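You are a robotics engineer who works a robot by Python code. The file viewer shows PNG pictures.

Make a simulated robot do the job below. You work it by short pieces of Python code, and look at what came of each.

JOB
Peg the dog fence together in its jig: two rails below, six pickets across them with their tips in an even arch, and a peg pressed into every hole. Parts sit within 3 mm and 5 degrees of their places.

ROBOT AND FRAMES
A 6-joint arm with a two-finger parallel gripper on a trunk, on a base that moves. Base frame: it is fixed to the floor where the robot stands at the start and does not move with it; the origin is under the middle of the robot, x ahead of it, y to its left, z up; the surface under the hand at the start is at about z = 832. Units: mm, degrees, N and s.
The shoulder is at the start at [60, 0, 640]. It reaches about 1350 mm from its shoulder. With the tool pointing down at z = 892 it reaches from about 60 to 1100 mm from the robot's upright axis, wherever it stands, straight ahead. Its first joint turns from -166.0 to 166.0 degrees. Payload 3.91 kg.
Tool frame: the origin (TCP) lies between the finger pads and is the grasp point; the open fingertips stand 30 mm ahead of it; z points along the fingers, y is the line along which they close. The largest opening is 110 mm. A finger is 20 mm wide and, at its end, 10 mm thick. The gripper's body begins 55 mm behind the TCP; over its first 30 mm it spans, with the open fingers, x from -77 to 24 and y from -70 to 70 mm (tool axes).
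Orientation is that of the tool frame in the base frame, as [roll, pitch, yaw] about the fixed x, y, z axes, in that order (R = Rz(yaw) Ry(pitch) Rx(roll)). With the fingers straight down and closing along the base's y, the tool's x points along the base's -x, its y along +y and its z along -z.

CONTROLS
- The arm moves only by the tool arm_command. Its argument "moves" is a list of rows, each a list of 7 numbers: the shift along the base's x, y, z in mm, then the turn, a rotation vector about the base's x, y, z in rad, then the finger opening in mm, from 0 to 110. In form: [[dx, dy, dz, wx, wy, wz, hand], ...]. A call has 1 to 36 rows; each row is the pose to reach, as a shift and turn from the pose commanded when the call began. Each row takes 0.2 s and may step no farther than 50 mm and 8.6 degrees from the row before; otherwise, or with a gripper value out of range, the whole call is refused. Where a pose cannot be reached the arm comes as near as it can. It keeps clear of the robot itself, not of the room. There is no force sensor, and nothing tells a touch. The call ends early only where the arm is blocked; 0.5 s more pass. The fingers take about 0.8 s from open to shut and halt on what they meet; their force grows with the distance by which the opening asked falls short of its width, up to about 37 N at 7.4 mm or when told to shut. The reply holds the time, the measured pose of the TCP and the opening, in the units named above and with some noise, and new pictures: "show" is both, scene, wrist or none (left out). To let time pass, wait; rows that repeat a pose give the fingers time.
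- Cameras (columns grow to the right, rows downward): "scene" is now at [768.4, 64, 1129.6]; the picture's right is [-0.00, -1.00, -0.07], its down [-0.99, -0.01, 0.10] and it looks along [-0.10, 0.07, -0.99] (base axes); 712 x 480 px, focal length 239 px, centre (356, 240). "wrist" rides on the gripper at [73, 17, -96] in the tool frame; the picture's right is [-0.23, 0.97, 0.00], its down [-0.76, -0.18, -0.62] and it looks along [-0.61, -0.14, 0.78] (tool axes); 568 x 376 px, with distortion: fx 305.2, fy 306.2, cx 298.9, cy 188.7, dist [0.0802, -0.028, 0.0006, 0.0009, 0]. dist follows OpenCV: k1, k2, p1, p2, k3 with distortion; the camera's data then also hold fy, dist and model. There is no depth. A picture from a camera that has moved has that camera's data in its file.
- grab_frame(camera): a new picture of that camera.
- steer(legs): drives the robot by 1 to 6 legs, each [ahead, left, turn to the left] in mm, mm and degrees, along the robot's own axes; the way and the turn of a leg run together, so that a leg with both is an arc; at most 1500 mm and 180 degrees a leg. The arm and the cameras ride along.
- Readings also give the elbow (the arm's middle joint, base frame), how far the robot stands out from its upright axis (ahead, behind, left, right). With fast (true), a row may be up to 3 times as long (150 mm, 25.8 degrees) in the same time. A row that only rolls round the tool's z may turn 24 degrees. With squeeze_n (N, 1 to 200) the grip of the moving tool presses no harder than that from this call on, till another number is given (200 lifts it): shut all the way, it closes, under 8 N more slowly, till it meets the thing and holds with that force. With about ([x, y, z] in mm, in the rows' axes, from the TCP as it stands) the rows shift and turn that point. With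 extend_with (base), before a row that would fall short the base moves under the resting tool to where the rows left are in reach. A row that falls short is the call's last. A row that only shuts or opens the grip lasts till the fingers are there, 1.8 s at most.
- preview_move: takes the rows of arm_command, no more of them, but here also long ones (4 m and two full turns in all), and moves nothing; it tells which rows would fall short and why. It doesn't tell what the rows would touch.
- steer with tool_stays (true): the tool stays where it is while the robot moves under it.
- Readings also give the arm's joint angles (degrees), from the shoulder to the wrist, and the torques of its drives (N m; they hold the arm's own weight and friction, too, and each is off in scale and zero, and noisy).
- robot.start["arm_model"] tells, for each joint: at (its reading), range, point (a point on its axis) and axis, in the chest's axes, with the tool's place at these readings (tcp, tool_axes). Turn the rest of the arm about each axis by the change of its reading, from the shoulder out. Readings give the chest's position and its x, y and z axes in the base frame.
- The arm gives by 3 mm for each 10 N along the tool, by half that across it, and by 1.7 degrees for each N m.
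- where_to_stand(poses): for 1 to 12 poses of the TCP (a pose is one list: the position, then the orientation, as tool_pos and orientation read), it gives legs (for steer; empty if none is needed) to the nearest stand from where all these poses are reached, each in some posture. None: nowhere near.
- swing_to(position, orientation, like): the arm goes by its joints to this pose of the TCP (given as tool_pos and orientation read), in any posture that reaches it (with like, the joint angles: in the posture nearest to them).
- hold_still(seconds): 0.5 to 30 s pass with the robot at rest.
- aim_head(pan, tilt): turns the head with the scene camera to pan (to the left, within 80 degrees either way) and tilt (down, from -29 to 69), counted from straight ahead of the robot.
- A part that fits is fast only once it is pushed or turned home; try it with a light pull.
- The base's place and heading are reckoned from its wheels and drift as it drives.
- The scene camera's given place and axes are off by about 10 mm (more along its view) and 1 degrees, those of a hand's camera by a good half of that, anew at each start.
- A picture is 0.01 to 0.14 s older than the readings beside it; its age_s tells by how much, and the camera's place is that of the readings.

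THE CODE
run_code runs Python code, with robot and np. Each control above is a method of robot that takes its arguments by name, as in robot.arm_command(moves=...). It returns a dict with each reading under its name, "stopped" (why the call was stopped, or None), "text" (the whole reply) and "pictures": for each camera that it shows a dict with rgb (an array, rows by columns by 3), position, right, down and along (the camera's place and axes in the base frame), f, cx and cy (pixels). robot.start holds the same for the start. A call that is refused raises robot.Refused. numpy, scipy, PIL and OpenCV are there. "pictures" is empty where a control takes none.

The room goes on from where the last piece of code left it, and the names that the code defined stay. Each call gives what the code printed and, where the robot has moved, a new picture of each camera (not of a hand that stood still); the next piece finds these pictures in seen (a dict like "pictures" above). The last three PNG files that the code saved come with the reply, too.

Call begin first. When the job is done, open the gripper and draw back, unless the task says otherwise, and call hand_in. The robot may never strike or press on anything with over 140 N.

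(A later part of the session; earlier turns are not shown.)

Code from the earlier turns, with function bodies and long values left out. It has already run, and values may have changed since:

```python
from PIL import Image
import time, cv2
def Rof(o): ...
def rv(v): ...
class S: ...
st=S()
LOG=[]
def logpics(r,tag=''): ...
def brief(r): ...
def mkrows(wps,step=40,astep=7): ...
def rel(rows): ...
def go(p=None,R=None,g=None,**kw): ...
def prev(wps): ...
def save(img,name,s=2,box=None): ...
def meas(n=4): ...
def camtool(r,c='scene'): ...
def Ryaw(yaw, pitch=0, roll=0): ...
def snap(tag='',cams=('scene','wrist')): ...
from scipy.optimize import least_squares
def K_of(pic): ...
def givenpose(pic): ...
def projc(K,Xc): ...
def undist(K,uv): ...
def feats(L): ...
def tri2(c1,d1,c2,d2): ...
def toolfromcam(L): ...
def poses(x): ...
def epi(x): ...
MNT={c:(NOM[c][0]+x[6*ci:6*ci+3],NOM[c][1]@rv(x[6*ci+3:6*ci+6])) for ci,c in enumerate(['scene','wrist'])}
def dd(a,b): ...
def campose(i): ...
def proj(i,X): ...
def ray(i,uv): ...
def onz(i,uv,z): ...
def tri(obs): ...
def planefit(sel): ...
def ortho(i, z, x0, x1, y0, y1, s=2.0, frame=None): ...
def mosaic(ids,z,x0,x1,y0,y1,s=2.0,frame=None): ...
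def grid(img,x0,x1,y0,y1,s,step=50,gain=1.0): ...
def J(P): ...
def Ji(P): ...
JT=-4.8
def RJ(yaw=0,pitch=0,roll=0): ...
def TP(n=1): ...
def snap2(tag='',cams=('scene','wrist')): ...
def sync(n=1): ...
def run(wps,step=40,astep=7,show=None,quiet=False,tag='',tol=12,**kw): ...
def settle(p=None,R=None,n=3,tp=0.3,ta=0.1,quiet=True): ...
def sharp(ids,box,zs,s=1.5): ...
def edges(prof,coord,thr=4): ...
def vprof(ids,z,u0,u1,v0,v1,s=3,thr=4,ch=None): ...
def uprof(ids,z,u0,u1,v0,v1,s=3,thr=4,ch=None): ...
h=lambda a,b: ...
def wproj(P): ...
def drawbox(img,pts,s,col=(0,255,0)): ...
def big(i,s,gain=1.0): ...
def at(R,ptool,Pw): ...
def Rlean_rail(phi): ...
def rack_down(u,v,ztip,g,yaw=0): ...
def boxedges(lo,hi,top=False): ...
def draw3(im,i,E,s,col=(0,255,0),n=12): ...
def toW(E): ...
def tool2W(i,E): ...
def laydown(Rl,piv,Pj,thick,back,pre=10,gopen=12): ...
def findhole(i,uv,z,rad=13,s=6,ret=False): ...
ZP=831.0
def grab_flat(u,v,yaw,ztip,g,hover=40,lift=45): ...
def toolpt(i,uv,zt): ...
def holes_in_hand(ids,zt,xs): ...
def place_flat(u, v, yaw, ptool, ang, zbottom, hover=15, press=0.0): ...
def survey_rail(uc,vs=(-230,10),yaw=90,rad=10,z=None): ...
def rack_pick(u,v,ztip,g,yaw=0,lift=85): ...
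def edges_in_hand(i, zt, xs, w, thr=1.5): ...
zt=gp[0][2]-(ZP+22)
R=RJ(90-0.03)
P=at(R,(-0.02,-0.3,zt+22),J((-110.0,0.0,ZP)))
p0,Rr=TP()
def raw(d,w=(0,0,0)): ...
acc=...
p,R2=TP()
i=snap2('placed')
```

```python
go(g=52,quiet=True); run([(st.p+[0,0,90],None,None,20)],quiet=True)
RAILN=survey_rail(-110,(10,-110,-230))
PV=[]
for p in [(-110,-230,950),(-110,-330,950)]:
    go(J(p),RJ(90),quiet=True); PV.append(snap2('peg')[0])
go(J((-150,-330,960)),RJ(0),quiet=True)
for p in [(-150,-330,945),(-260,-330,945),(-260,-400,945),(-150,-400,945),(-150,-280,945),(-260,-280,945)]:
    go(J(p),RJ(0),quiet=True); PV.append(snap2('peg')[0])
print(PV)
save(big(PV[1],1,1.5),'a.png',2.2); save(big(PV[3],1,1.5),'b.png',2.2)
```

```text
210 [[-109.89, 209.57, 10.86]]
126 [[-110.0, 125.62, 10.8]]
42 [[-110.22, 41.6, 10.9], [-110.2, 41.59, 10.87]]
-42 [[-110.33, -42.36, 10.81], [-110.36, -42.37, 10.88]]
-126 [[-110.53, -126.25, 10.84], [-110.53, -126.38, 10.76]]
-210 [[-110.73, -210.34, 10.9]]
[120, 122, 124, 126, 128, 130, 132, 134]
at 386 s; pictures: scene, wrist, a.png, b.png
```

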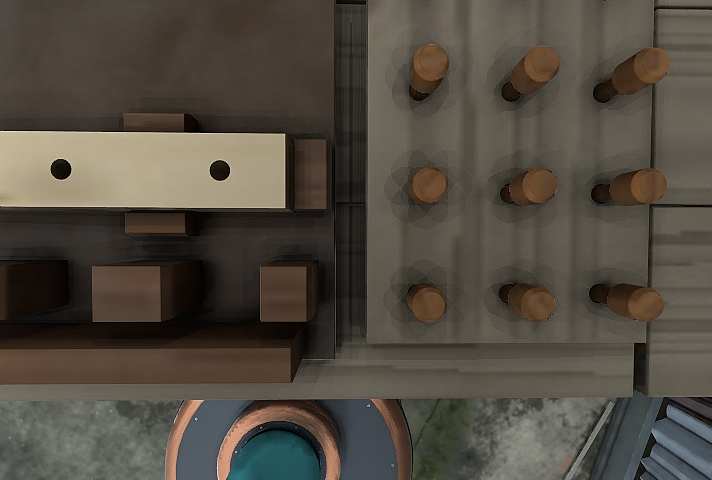

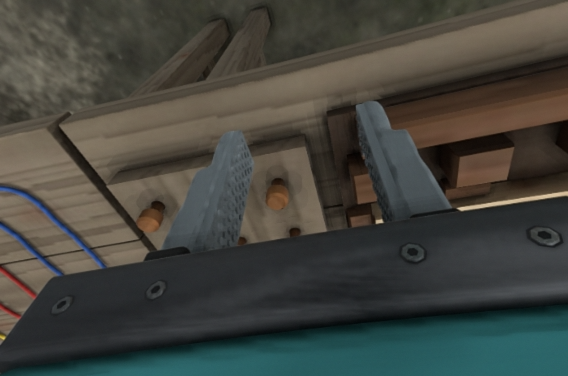

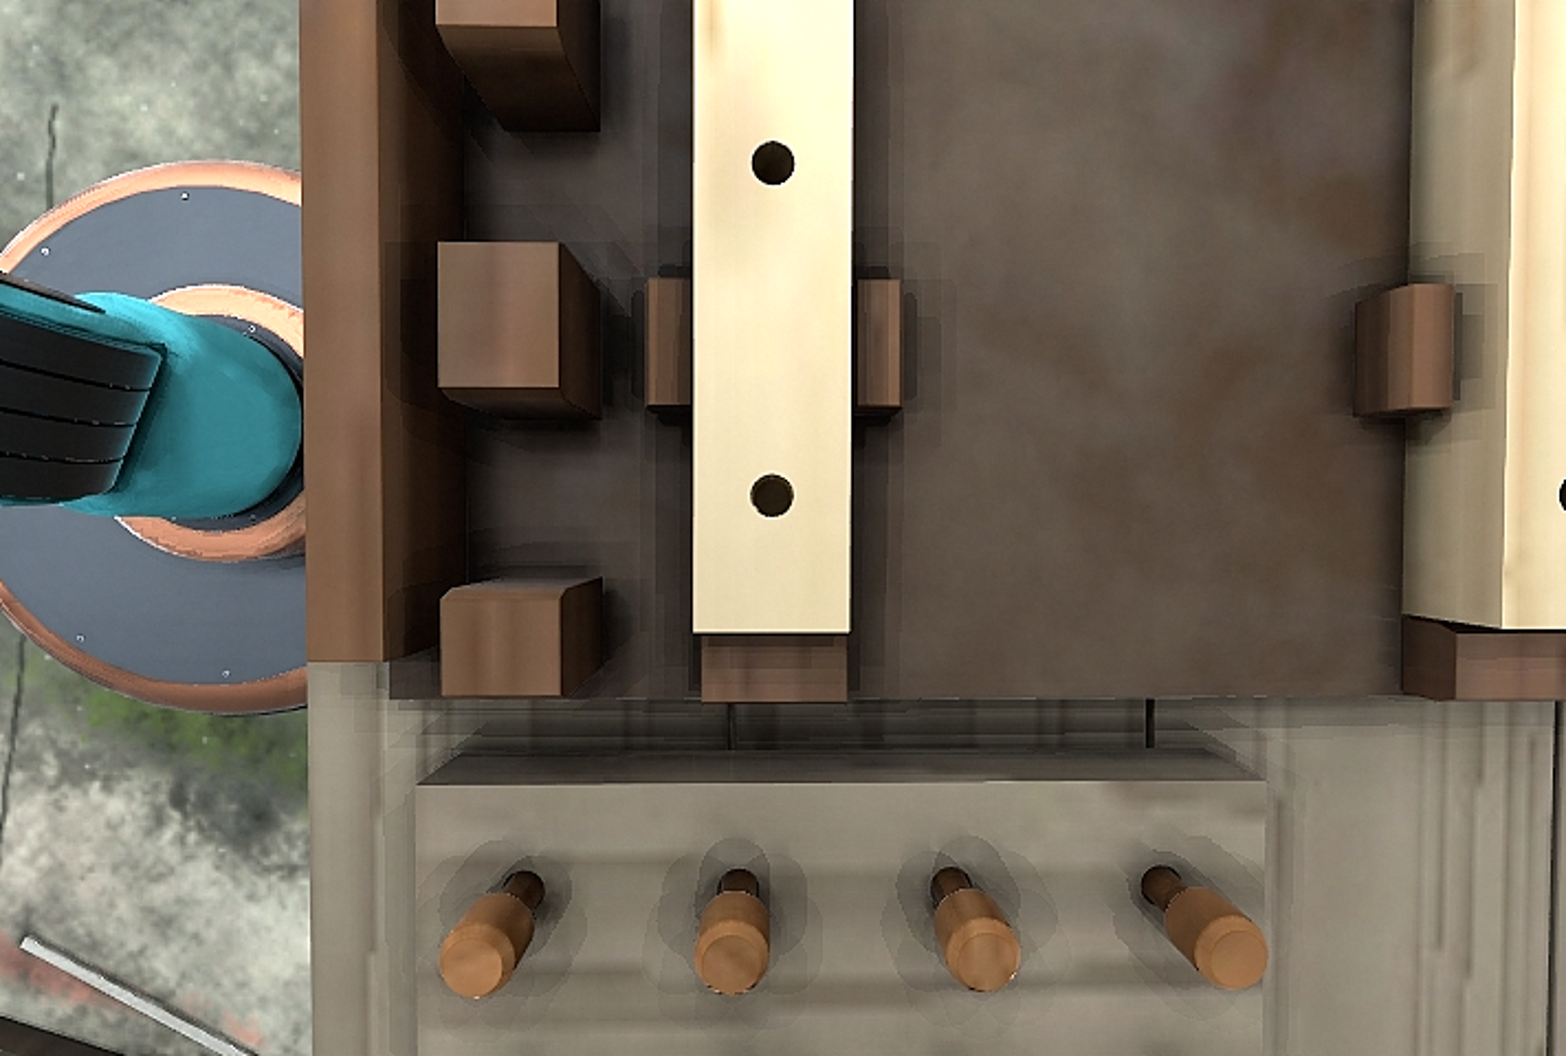

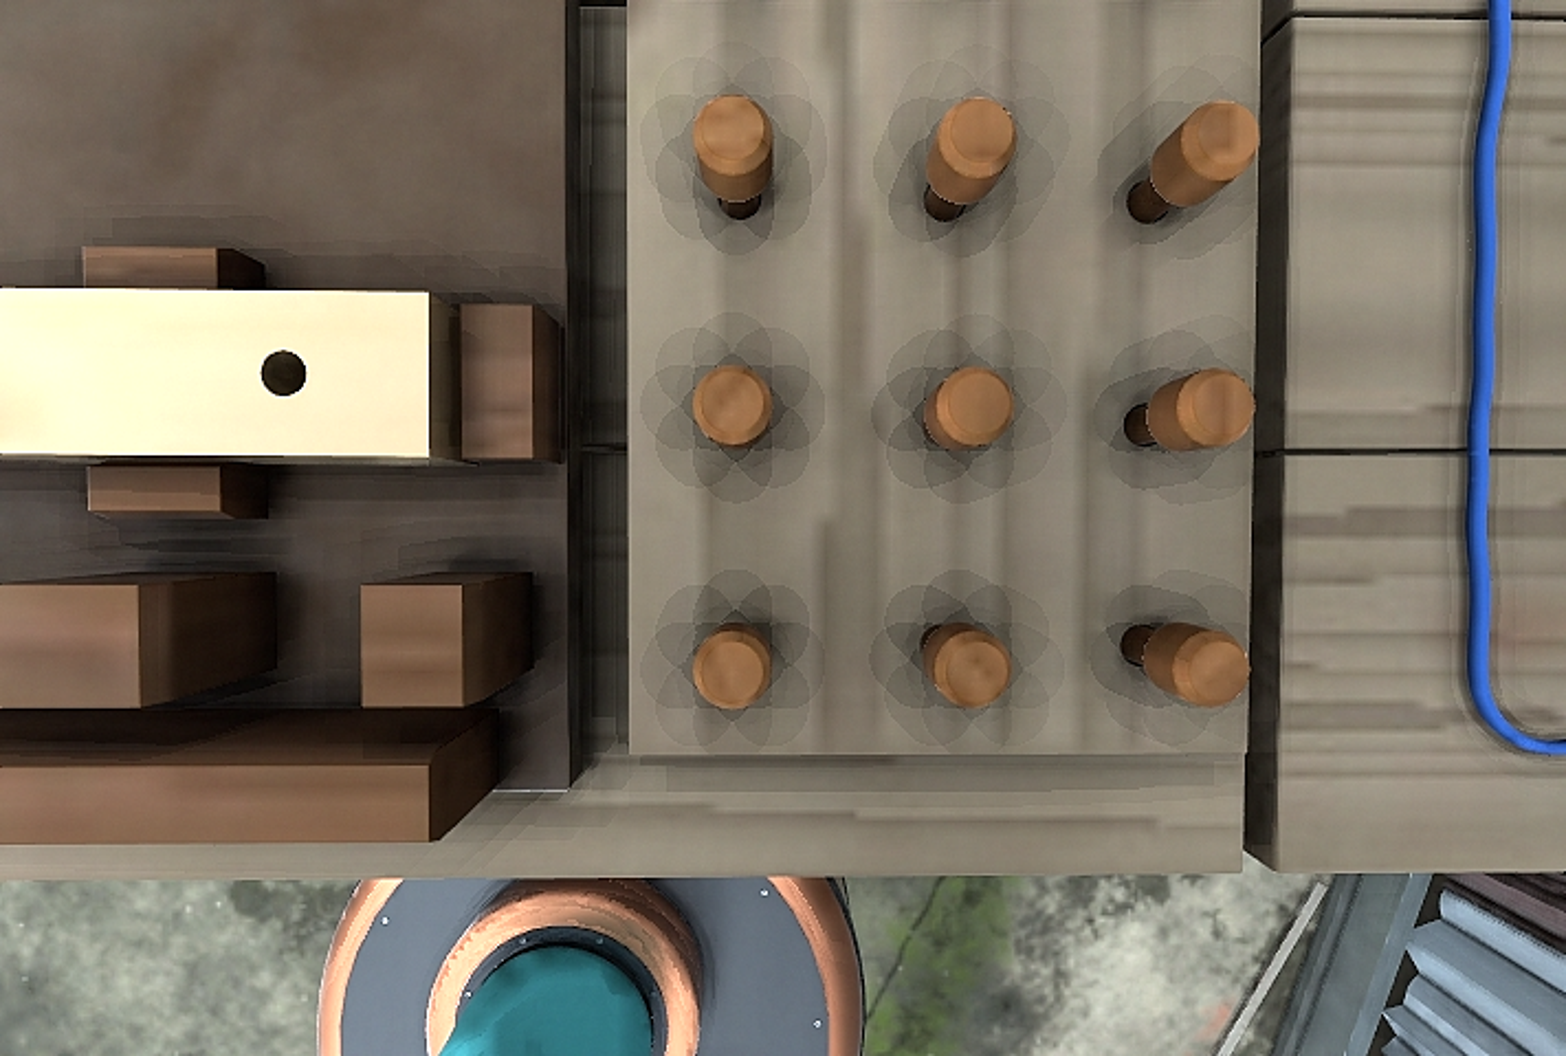

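```python
def Rlean_p(phi): return RJ(0,0,-(90-phi))
ZR=ZP+22
PK={'P1':(314.7,-191,'medium'),'P2':(396.9,-167.5,'short'),'P3':(435.1,-204,'long'),'P4':(517.4,-167.5,'short'),'P5':(555.6,-204,'long'),'P6':(593.6,-191,'medium')}
PLAN=[('P2',-210),('P1',-126),('P3',-42),('P5',42),('P6',126),('P4',210)]
go(J((-50,-100,960)),RJ(),quiet=True)
Rl=Rlean_p(40)
for nm,vs in PLAN:
    xe=35-PK[nm][1]; pl=at(Rl,(xe,8,55),J((-195,vs-17.5,ZR)))
    print(nm,Ji(pl),prev([(J((35,PK[nm][0],950)),RJ()),(J((35,PK[nm][0],882)),RJ()),(J((35,PK[nm][0],965)),RJ()),(J((xe-195,vs,965)),RJ()),(pl+[0,0,50],Rl),(pl,Rl),(pl+[0,40,10],Rl)]))
gp=rack_pick(35,PK['P2'][0],852.5,28)
i=snap2()
```

```text
P2 [   7.5  -190.51  894.48] every row is in reach
P1 [  31.   -106.51  894.48] every row is in reach
P3 [ 44.   -22.51 894.48] every row is in reach
P5 [ 44.    61.49 894.48] every row is in reach
P6 [ 31.   145.49 894.48] every row is in reach
P4 [  7.5  229.49 894.48] every row is in reach
settled 2 [-1.9  -0.01 -0.  ] [ 0.32 -0.31 -0.07]
settled 1 [-0.37  0.34 -0.24] [ 0.25  0.31 -0.06]
gap 15.4 grip at [ 34.39 397.22 882.51]
at 403 s; pictures: scene, wrist
```

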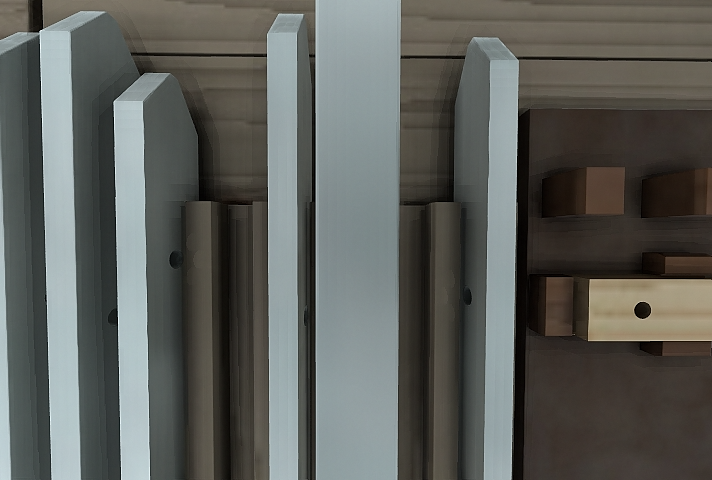

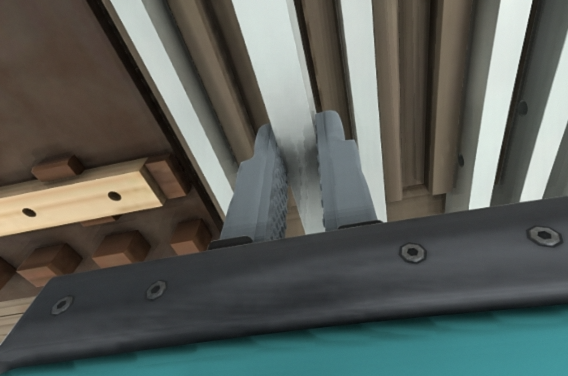

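```python
def lay_picket(nm,vs,gp,phi=40):
    g=Ji(gp[0]); xe=g[0]-PK[nm][1]; zb=gp[0][2]-827.0
    Rl=Rlean_p(phi); piv=(0,8,zb); uT=-194.5+xe
    run([(J((uT,vs+20,965)),RJ(),0,25)],quiet=True)
    run([(at(Rl,piv,J((uT,vs-16.5,ZR+45))),Rl,0,20)],astep=5,quiet=True)
    E=None
    p2=laydown(Rl,piv,(uT,vs-16.5,ZR+0.8),16,None,pre=14)
    k=snap2('lay')
    d=rv([0,0,JT])@np.array([0,1,0.05])
    run([(st.p+d*32,None,None,3)],quiet=True)
    k2=snap2('lay')
    run([(st.p+[0,10,50],None,None,25),(J((uT,vs,950)),RJ(),60,25)],astep=6,quiet=True)
    return k,k2
k,k2=lay_picket('P2',-210,gp)
i=snap2('look')
Image.fromarray(np.vstack([np.hstack([big(k[0],1,1.4)[:376],big(k[1],1,1.4)]),np.hstack([big(k2[0],1,1.4)[:376],big(k2[1],1,1.4)])])).save('a.png')
```

```text
settled 1 [-0.27  0.29 -0.29] [0.07 0.02 0.07]
down [ 0.43 -0.81  0.43  0.07  0.03  0.07]
at 428 s; pictures: scene, wrist, a.png
```

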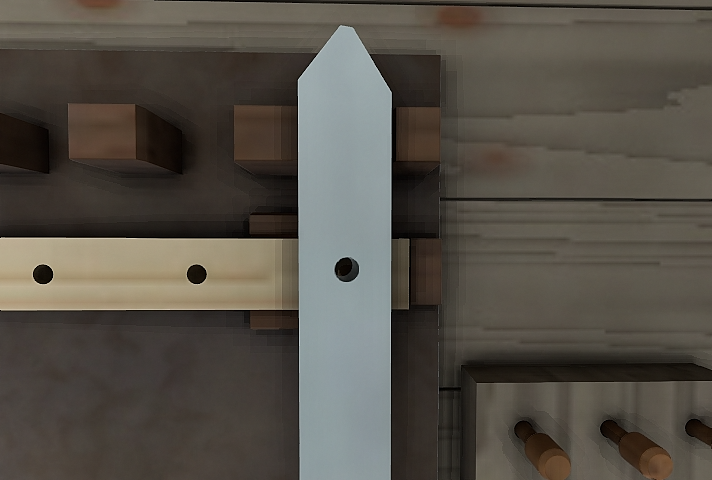

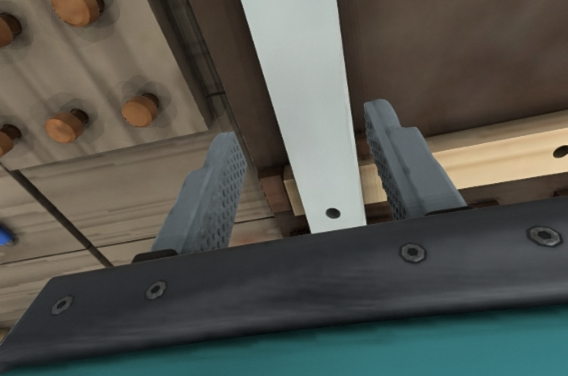

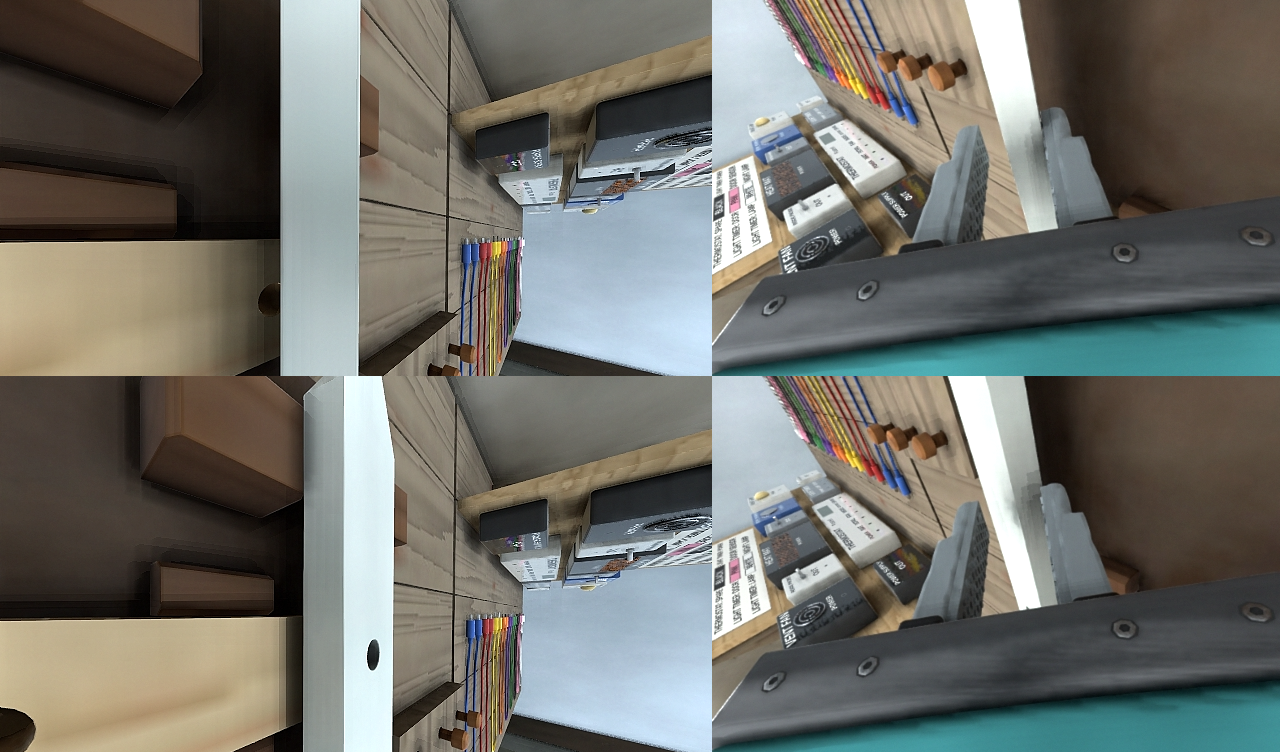

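```python
print(findhole(i[0],(105,-206),ZR+20,rad=12))
def straddle(u,vs,g=66):
    R=RJ(); P=J((u,vs,879))
    run([(P+[0,0,35],R,g,25)],quiet=True); settle(P+[0,0,35],R,n=2,tp=0.6,ta=0.3,quiet=False)
    go(P,R,g,step=12,quiet=True); settle(P,R,n=2,tp=0.7,ta=0.3,quiet=False)
straddle(8,-210)
a=snap2()
run([(None,None,g) for g in (60,55,51,47.5,47.5,47.5)]); b=snap2()
go(g=58,quiet=True); c=snap2()
Image.fromarray(np.vstack([np.hstack([big(q[0],1,1.2)[50:426],big(q[1],1,1.2)]) for q in (a,b,c)])).save('a.png')
print(findhole(c[0],(105,-210),ZR+16,rad=12), edges_in_hand(c[0],LOG[c[0]]['true'][0][2]-ZR-16,[-145,-105,-65],45))
```

```text
[ 105.35 -209.8    11.66    0.1 ]
settled 2 [-0.17 -0.19 -0.63] [ 0.32 -0.32  0.4 ]
settled 2 [-0.19  0.77 -0.2 ] [-0.09 -0.11 -0.1 ]
t 437.7 pos [694.2, -137.6, 878.1] ori [-179.9, -0.1, 175.1] gap 47.6 stopped None | err [ 0.5 -0.4 -0.7] q [12.2, 6.6, 0.0, 102.7, 0.0, 70.6, -7.4]
[ 105.41 -210.88   11.48    0.13] [[-145.     -0.95   45.1 ]
 [-105.     -1.     45.  ]
 [ -65.     -1.05   44.9 ]]
at 442 s; pictures: scene, wrist, a.png
```

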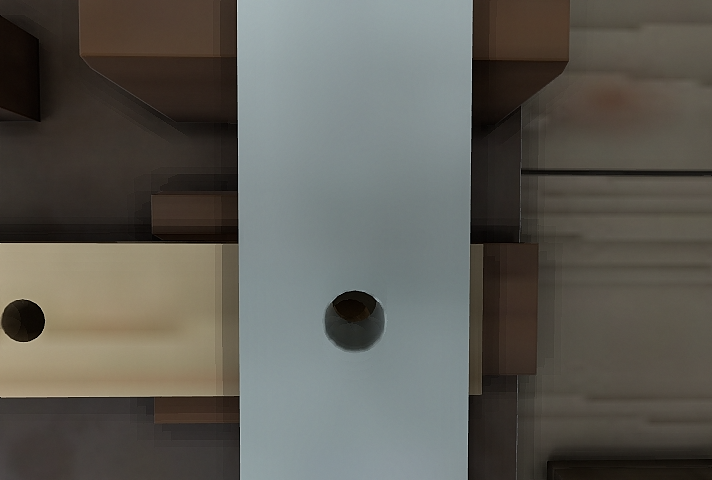

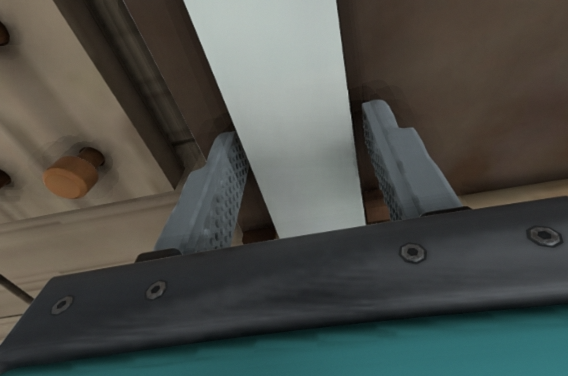

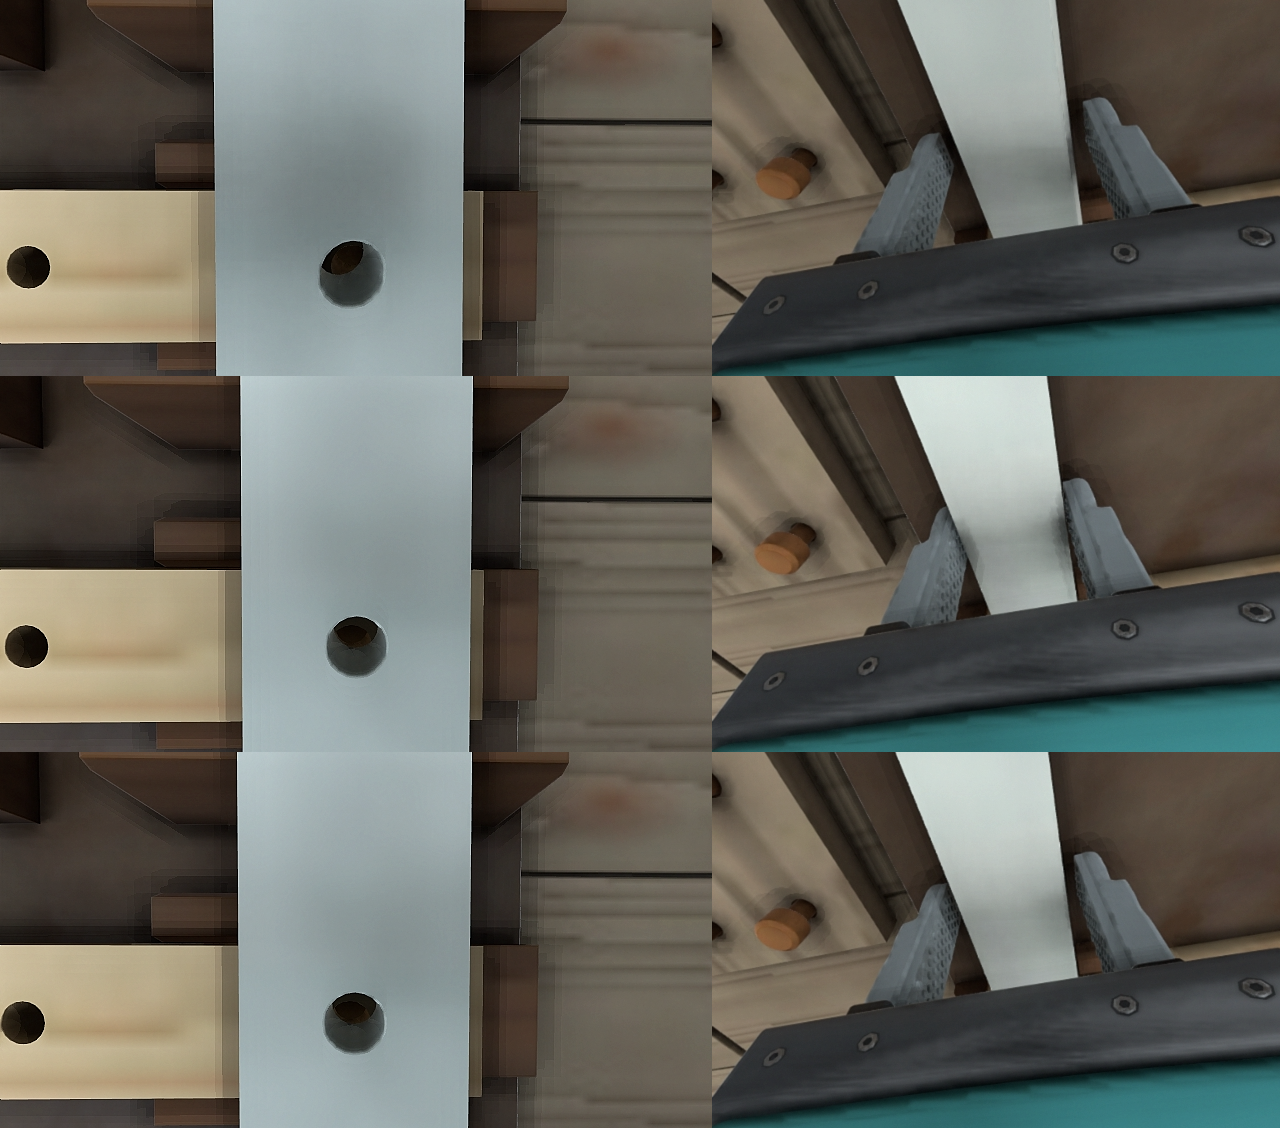

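```python
print('rail nb',findhole(c[0],(100,-126),ZR,rad=7))
def phole(k,uv,z=None):
    # picket hole rim by radial edge search (the bore is lit unevenly)
    z=ZR+16 if z is None else z
    s=8; rad=12; box=(uv[0]-rad,uv[0]+rad,uv[1]-rad,uv[1]+rad); o,ok=ortho(k,z,*box,s,J)
    g=cv2.GaussianBlur(o.astype(np.float32).mean(2),(0,0),1.2); bg=np.percentile(g,70)
    m=(g<0.8*bg).astype(np.uint8); m=cv2.morphologyEx(m,cv2.MORPH_CLOSE,np.ones((5,5),np.uint8))
    n,lab,stt,cen=cv2.connectedComponentsWithStats(m)
    if n<2: return None
    b=1+np.argmax(stt[1:,4]); c0=cen[b]
    for it in range(2):
        th=np.linspace(0,2*np.pi,72,endpoint=False); rr=np.arange(4.2,7.6,0.05)*s
        X=(c0[0]+np.outer(np.cos(th),rr)).astype(np.float32);Y=(c0[1]+np.outer(np.sin(th),rr)).astype(np.float32)
        pr=cv2.remap(g,X,Y,cv2.INTER_LINEAR); gr=cv2.GaussianBlur(np.gradient(pr,axis=1),(7,1),0); j=gr.argmax(1)
        P=np.c_[X[np.arange(72),j],Y[np.arange(72),j]].astype(float)
        f=least_squares(lambda x:np.hypot(P[:,0]-x[0],P[:,1]-x[1])-x[2],[*c0,5.7*s],loss='cauchy',f_scale=0.1*s); c0=f.x[:2]
    return np.array([box[1]-(c0[1]+.5)/s,box[3]-(c0[0]+.5)/s,2*f.x[2]/s,np.median(abs(f.fun))/s])
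print(phole(c[0],(105,-210)))
def pstate(vs,ugs=102):
    k=snap2('ps',('scene',))[0]; p,R=LOG[k]['true']
    E=edges_in_hand(k,p[2]-ZR-16,[-145,-125,-105,-85,-65],45); wd=E[:,2].mean()
    zt_=MNT['scene'][0][2]+(p[2]-ZR-16-MNT['scene'][0][2])*45.0/wd; z=p[2]-zt_
    E=edges_in_hand(k,zt_,[-145,-125,-105,-85,-65],45); co=np.polyfit(E[:,0],E[:,1],1)
    h_=phole(k,(ugs,vs),z)
    dirw=rv([0,0,-JT])@R@np.array([-1,-co[0],0]); ang=np.degrees(np.arctan2(dirw[1],dirw[0]))
    return dict(k=k,p=p,R=R,hole=h_,z=z,ang=ang)
s0=pstate(-210); print(s0['hole'],s0['z'],s0['ang'])
r=go(g=0); s1=pstate(-210); print(s1['hole'],s1['z'],s1['ang'])
```

```text
rail nb None
[ 105.33 -210.94   11.74    0.03]
[ 105.3  -210.87   11.73    0.04] 868.9587937400701 0.023161320992650225
t 443.6 pos [694.0, -137.6, 877.9] ori [-179.9, 0.0, 175.1] gap 44.3 stopped None | err [ 0.3 -0.4 -0.9] q [12.3, 6.5, 0.0, 102.8, 0.0, 70.5, -7.4]
[ 105.1  -210.86   11.85    0.03] 868.5633820291208 -5.7440149791108254e-05
at 445 s; pictures: scene, wrist
```

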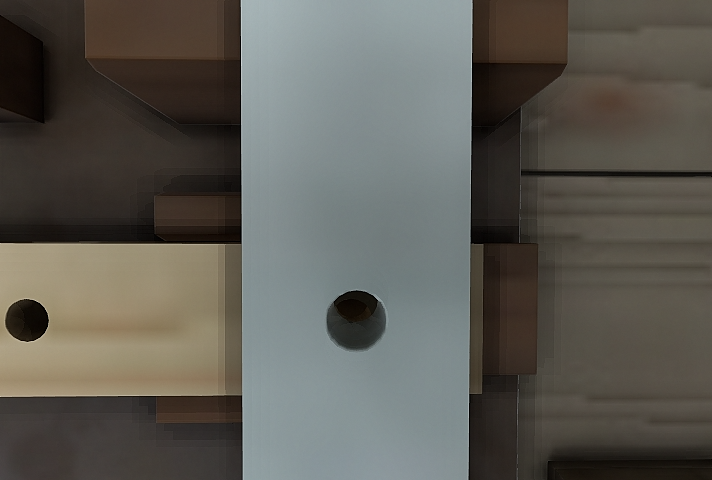

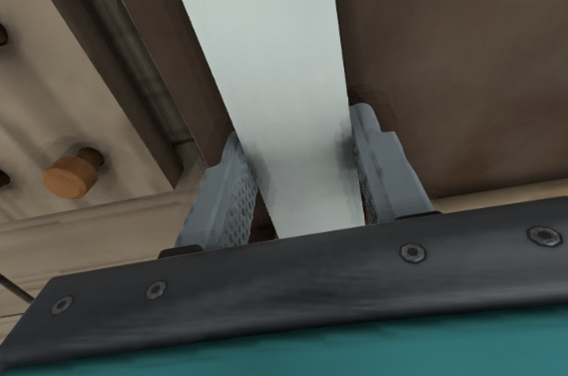

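```python
print('rail nb',findhole(s1['k'],(100,-126),ZR,rad=6.6))
def slide_to(vs,tu,tv,s1,tries=4):
    sync(); p0=st.p.copy(); R=RJ()
    d=rv([0,0,JT])@np.array([tu-s1['hole'][0],tv-s1['hole'][1],0])
    run([(p0+[0,0,1.5],R,0),(p0+d+[0,0,1.5],R,0,1.5),(p0+d,R,0)],quiet=True)
    for t in range(tries):
        s=pstate(vs,tu); e=np.array([tu,tv])-s['hole'][:2]; print('  try',t,s['hole'],round(s['z'],2),round(s['ang'],2))
        if abs(e[0])<0.4 and abs(e[1])<0.5: break
        if t==tries-1: break
        d=rv([0,0,JT])@np.r_[e,0]; q=st.p+d
        run([(q+[0,0,1.5],R,0),(q,R,0)],quiet=True)
    go(g=58,quiet=True); s=pstate(vs,tu); print('released',s['hole'],round(s['z'],2),round(s['ang'],2)); return s
s=slide_to(-210,99.7,-210.0,s1)
save(big(s['k'],1,1.8),'a.png',6,(290,250,420,380))
```

```text
rail nb [  99.95 -125.78   10.87    0.05]
  try 0 [  99.28 -209.69   11.84    0.03] 868.69 0.04
  try 1 [ 100.32 -210.19   11.85    0.03] 869.17 -0.0
  try 2 [ 100.06 -209.66   11.89    0.04] 868.35 0.02
released [ 100.12 -209.76   11.83    0.03] 868.58 0.04
at 453 s; pictures: scene, wrist, a.png
```

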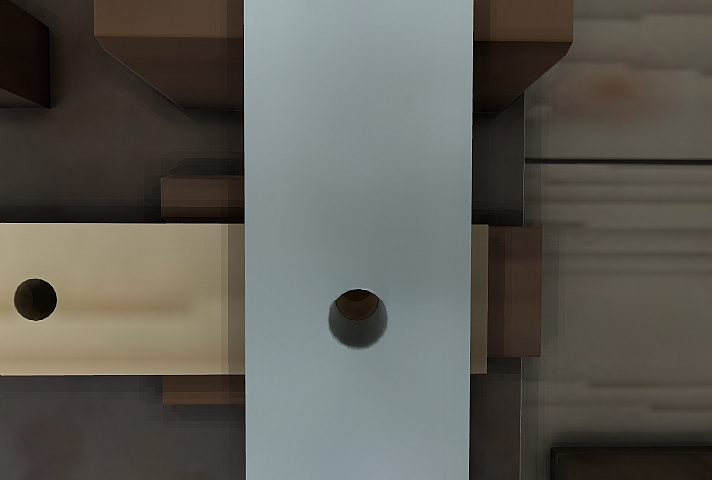

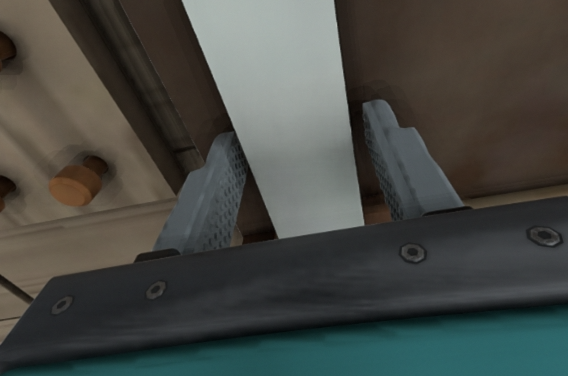

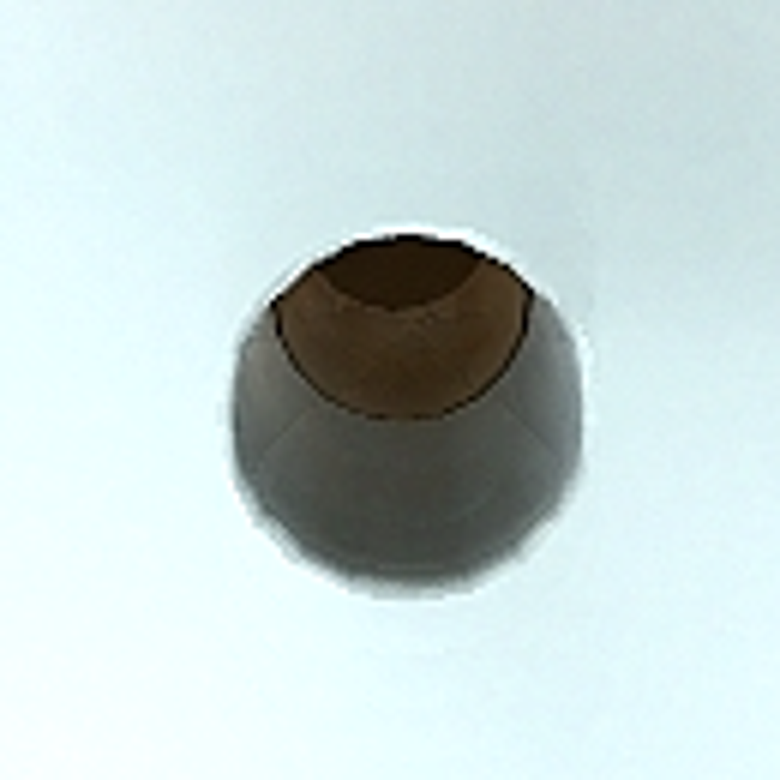

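```python
def lay_picket(nm,vs,gp,phi=40):
    g=Ji(gp[0]); xe=g[0]-PK[nm][1]; zb=gp[0][2]-827.0
    Rl=Rlean_p(phi); piv=(0,8,zb); uT=-194.5+xe
    run([(J((uT,vs+20,965)),RJ(),0,25)],quiet=True)
    run([(at(Rl,piv,J((uT,vs-16.5,ZR+50))),Rl,0,20)],astep=5,quiet=True)
    p2=laydown(Rl,piv,(uT,vs-16.5,ZR+0.8),16,None,pre=20)
    d=rv([0,0,JT])@np.array([0,1,0.03])
    run([(st.p+d*30,None,None,3),(st.p+d*42,None,None,6)],quiet=True)
    run([(st.p+[0,10,50],None,None,25),(J((uT,vs,950)),RJ(),66,25)],astep=6,quiet=True)
    return uT
run([(st.p+[0,0,75],None,None,20)],quiet=True)
gp=rack_pick(35,PK['P1'][0],852.5,28)
a=snap2()
uT=lay_picket('P1',-126,gp)
i=snap2('look'); print(phole(i[0],(105,-124),ZR+19))
Image.fromarray(np.hstack([big(a[0],1,1.2)[50:426],big(a[1],1,1.2)])).save('a.png')
```

```text
settled 2 [ 0.55  0.14 -0.39] [-0.02 -0.01 -0.06]
settled 1 [ 0.69 -0.12 -0.16] [-0.15  0.12 -0.06]
gap 15.8 grip at [ 35.58 314.91 882.47]
settled 1 [-0.42 -0.18 -0.18] [-0.05  0.   -0.07]
down [ 0.68 -0.47  0.44 -0.05  0.01 -0.07]
[ 105.25 -125.     11.8     0.16]
at 491 s; pictures: scene, wrist, a.png
```

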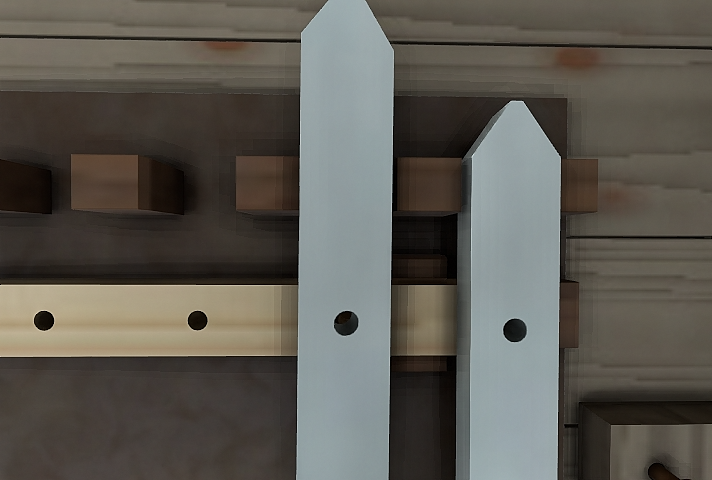

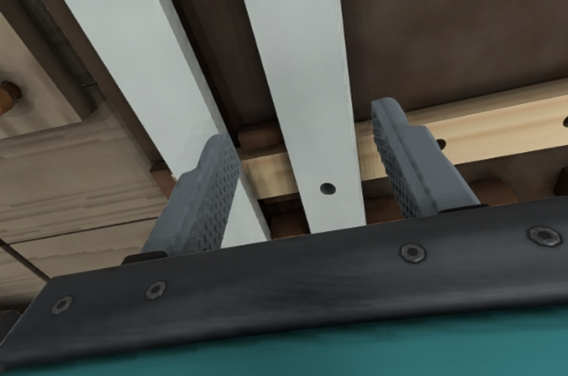

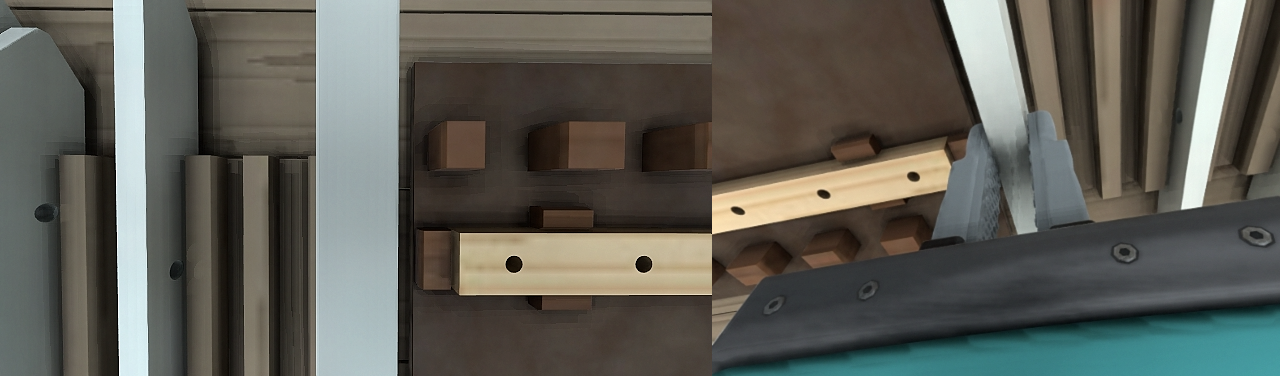

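```python
def seat(vs,ug=12):
    straddle(ug,vs)
    run([(None,None,g) for g in (60,55,51,47.5,47.5,47.5)],quiet=True); go(g=58,quiet=True)
    s0=pstate(vs,104); print('nudged',s0['hole'],round(s0['z'],2),round(s0['ang'],2))
    if abs(s0['z']-868.7)>1.2 or s0['hole'] is None or s0['hole'][3]>0.15: raise RuntimeError('not flat')
    r=go(g=0,quiet=True); s1=pstate(vs,104); print('gap',r['finger_gap'],s1['hole'])
    if not 43<r['finger_gap']<46: raise RuntimeError('grip')
    return slide_to(vs,99.87+0.001*vs,vs-0.05,s1)
s=seat(-126)
```

```text
settled 1 [ 0.26  0.14 -0.08] [-0.12  0.16  0.03]
settled 1 [ 0.02  0.55 -0.32] [-0.11  0.24  0.03]
nudged [ 105.35 -126.15   11.91    0.05] 868.46 0.13
gap 44.2 [ 105.06 -126.82   11.92    0.04]
  try 0 [  98.84 -125.93   11.97    0.04] 868.24 0.02
  try 1 [  99.98 -126.02   11.9     0.05] 868.62 -0.02
released [  99.96 -126.01   11.84    0.03] 868.73 0.02
at 508 s; pictures: scene, wrist
```

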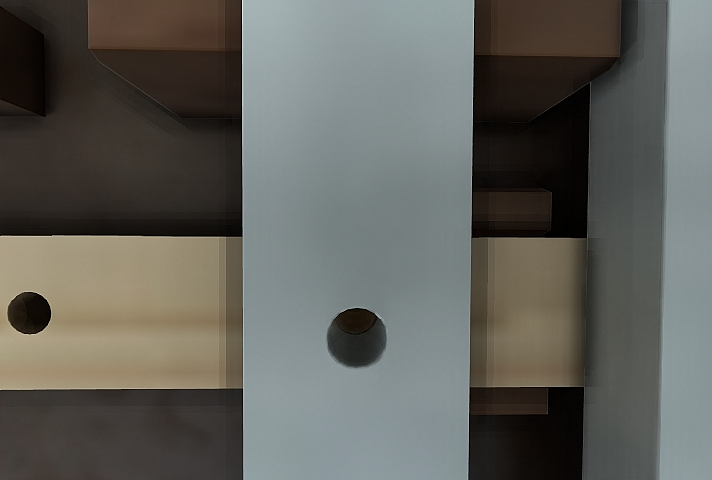

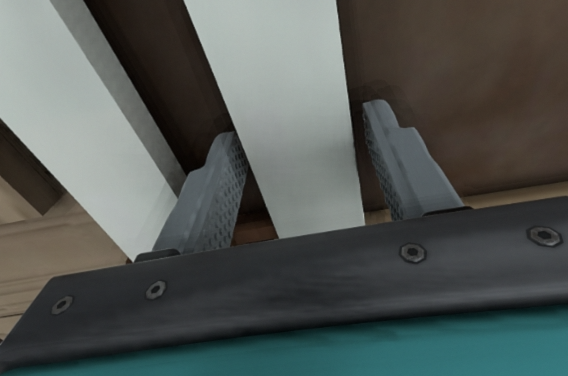

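```python
def fetch_and_lay(nm,vs,u=35,yaw=0):
    run([(st.p+[0,0,75],None,None,20)],quiet=True)
    gp=rack_pick(u,PK[nm][0],852.5,28)
    if not 14<st.last['finger_gap']<17: raise RuntimeError('grip')
    a=snap2(); uT=lay_picket(nm,vs,gp)
    i=snap2('look'); h_=phole(i[0],(105,vs+2),ZR+19); print(h_)
    return h_
h_=fetch_and_lay('P3',-42)
```

```text
settled 2 [0.27 0.78 0.55] [ 0.16 -0.32 -0.45]
settled 1 [ 0.02 -0.69 -0.35] [ 0.04 -0.2   0.18]
gap 15.6 grip at [ 34.82 435.04 882.41]
settled 1 [ 0.38  0.17 -0.33] [0.03 0.06 0.16]
down [0.48 0.57 0.38 0.03 0.07 0.16]
[104.5  -37.19  11.97   0.17]
at 547 s; pictures: scene, wrist
```

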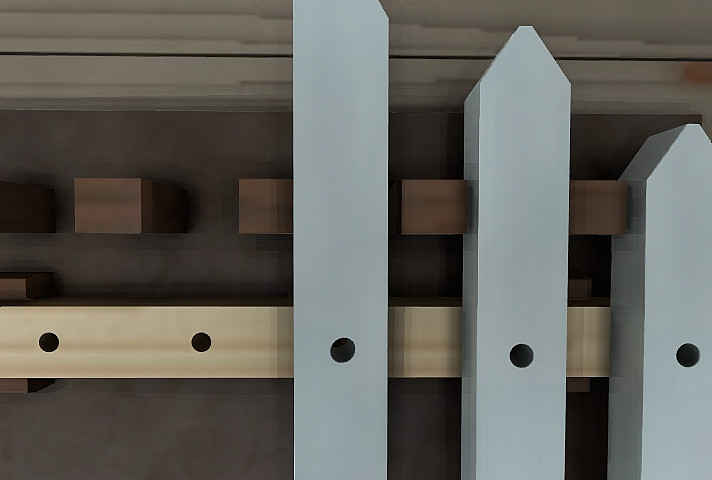

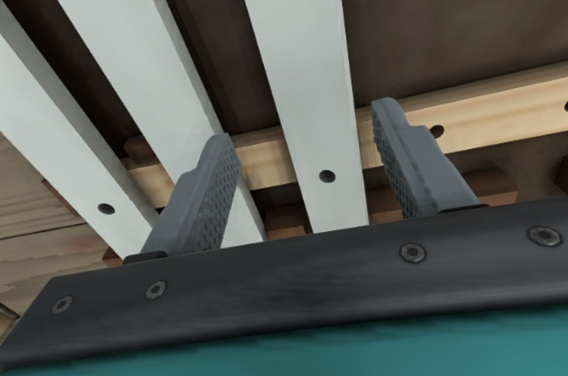

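```python
def seat(vs,ug=15):
    straddle(ug,vs,76)
    run([(None,None,g) for g in (70,65,60,57,54,51,49,47.5,47.5,47.5)],quiet=True); go(g=58,quiet=True)
    s0=pstate(vs,104); print('nudged',s0['hole'],round(s0['z'],2),round(s0['ang'],2))
    if abs(s0['z']-868.7)>1.2 or s0['hole'] is None or s0['hole'][3]>0.15: raise RuntimeError('not flat')
    r=go(g=0,quiet=True); s1=pstate(vs,104); print('gap',r['finger_gap'],s1['hole'])
    if not 43<r['finger_gap']<46: raise RuntimeError('grip')
    return slide_to(vs,99.87+0.001*vs,vs-0.05,s1)
s=seat(-42)
```

```text
settled 2 [-0.42  0.19  0.13] [ 0.23  0.09 -0.05]
settled 2 [ 0.39 -0.13  0.65] [ 0.2   0.31 -0.04]
nudged [105.46 -42.63  11.81   0.04] 868.98 0.05
gap 44.2 [105.15 -42.56  11.79   0.05]
  try 0 [101.03 -42.83  11.86   0.03] 868.62 0.0
  try 1 [ 99.99 -41.72  11.78   0.04] 869.13 0.02
released [ 99.96 -41.7   11.69   0.04] 869.25 0.0
at 567 s; pictures: scene, wrist
```

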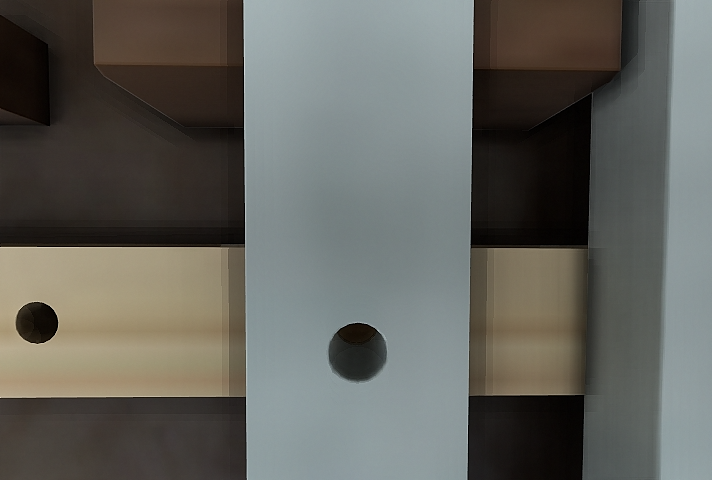

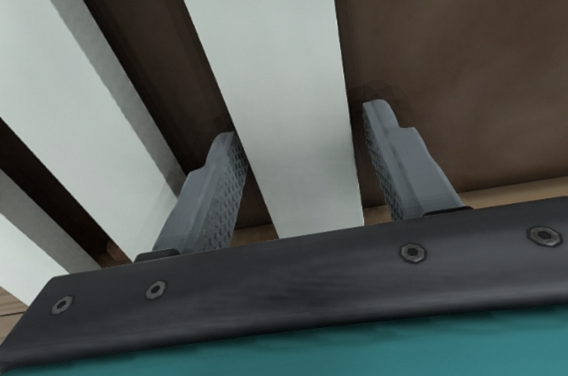

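```python
h_=fetch_and_lay('P5',42)
```

```text
settled 2 [-0.39 -0.65  0.28] [-0.1  -0.07 -0.01]
settled 1 [ 0.01 -0.05 -0.13] [ 0.34 -0.06 -0.02]
gap 15.4 grip at [ 35.6  555.7  882.47]
settled 1 [ 0.24  0.16 -0.42] [0.29 0.11 0.05]
down [ 0.62 -0.44 -0.62 -0.21  0.17  0.04]
[104.89  46.17  11.73   0.17]
at 605 s; pictures: scene, wrist
```

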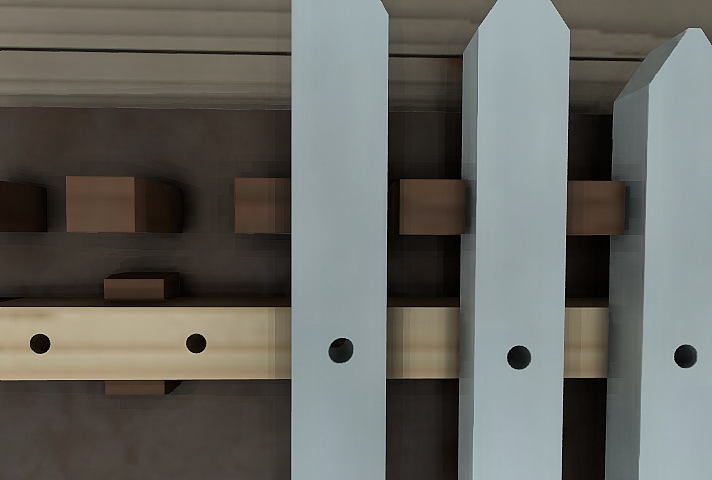

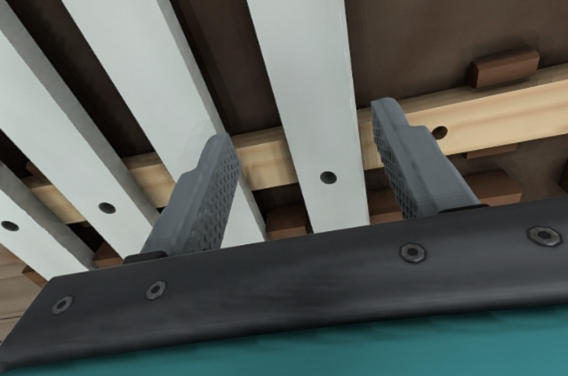

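```python
s=seat(42)
run([(st.p+[0,0,75],None,None,20)],quiet=True)
run([(J((35,500,960)),RJ(),28)],step=35,quiet=True)
i=snap2(); r=st.last; print(r['stands out'],r['tool_pos'])
E=boxedges((20,678.5,863),(115,687,979))
im=big(i[0],1.5,1.2); draw3(im,i[0],toW(E),1.5); Image.fromarray(im).save('a.png')
print(prev([(J((35,593.6,950)),RJ()),(J((35,593.6,882)),RJ()),(J((35,593.6,968)),RJ())]))
```

```text
settled 2 [0.12 0.14 0.1 ] [0.26 0.12 0.09]
settled 2 [-0.33  0.2   0.02] [ 0.14 -0.23  0.09]
nudged [105.87  41.63  11.83   0.03] 868.83 0.12
gap 44.3 [105.18  41.1   11.92   0.05]
  try 0 [100.34  41.04  11.86   0.03] 868.75 0.02
  try 1 [99.94 42.25 11.85  0.03] 869.36 0.02
released [99.91 42.22 11.76  0.03] 868.96 0.04
[910.0, 305.0, 625.0, 305.0] [782.4, 566.8, 961.0]
every row is in reach
at 633 s; pictures: scene, wrist, a.png
```

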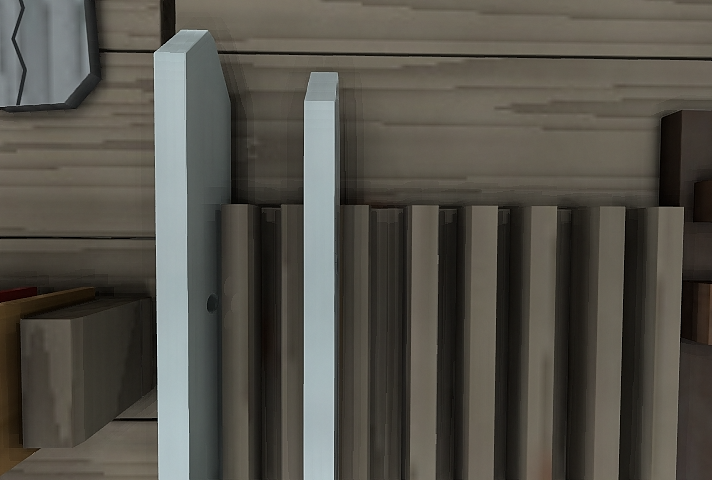

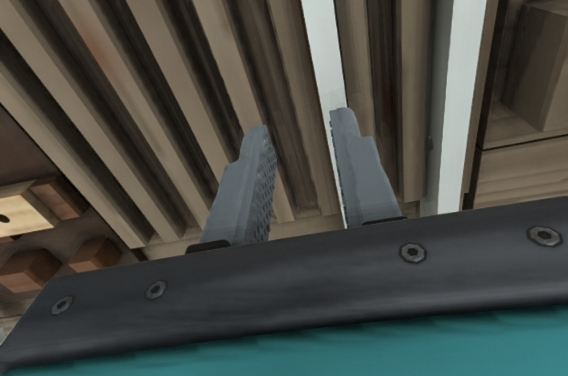

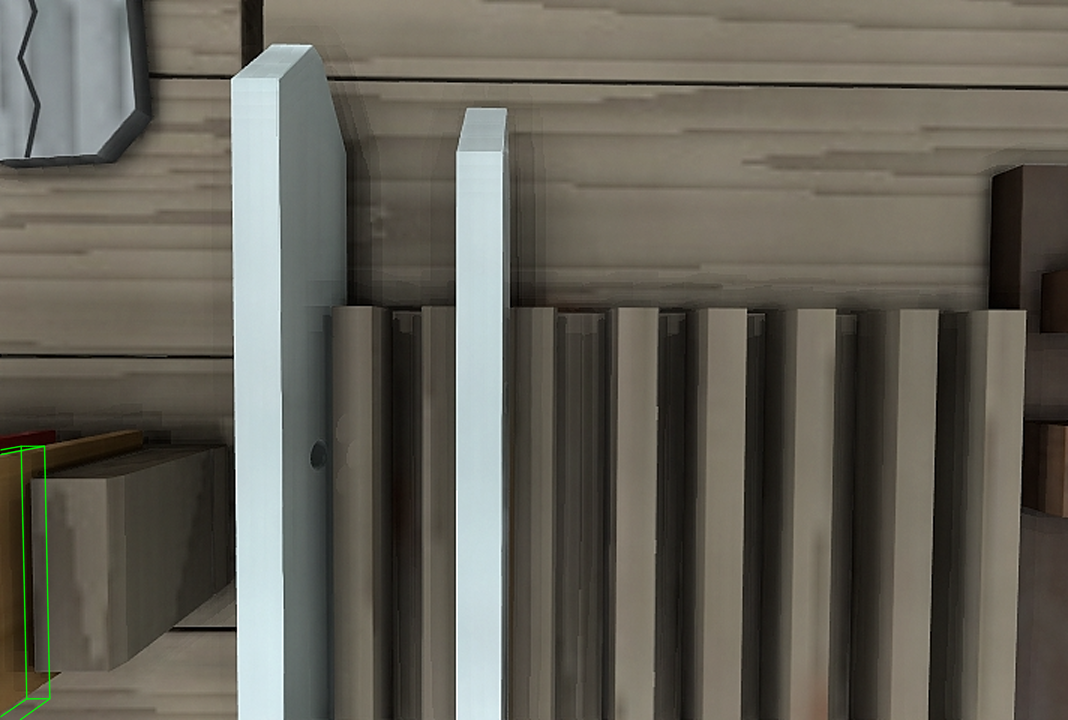

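```python
go(J((35,593.6,950)),RJ(),28,step=15,quiet=True)
rack_down(35,593.6,852.5,28)
r=go(g=0,quiet=True); gp=TP(); print('gap',r['finger_gap'],'grip at',Ji(gp[0]))
run([(st.p+[0,0,15],None,0,5),(st.p+[0,0,85],None,0,18)],quiet=True)
assert 14<st.last['finger_gap']<17
a=snap2(); uT=lay_picket('P6',126,gp)
i=snap2('look'); print(phole(i[0],(105,128),ZR+19))
Image.fromarray(np.hstack([big(a[0],1,1.2)[50:426],big(a[1],1,1.2)])).save('a.png')
```

```text
settled 2 [ 0.16  0.28 -0.02] [-0.    0.29  0.06]
settled 1 [-0.43  0.5  -0.31] [ 0.17 -0.03 -0.38]
gap 15.5 grip at [ 34.41 594.09 882.34]
settled 1 [-1.02 -0.89  0.45] [0.09 0.04 0.01]
down [ 0.27  0.82 -0.54  0.09  0.04  0.  ]
[104.76 126.67  11.81   0.11]
at 665 s; pictures: scene, wrist, a.png
```

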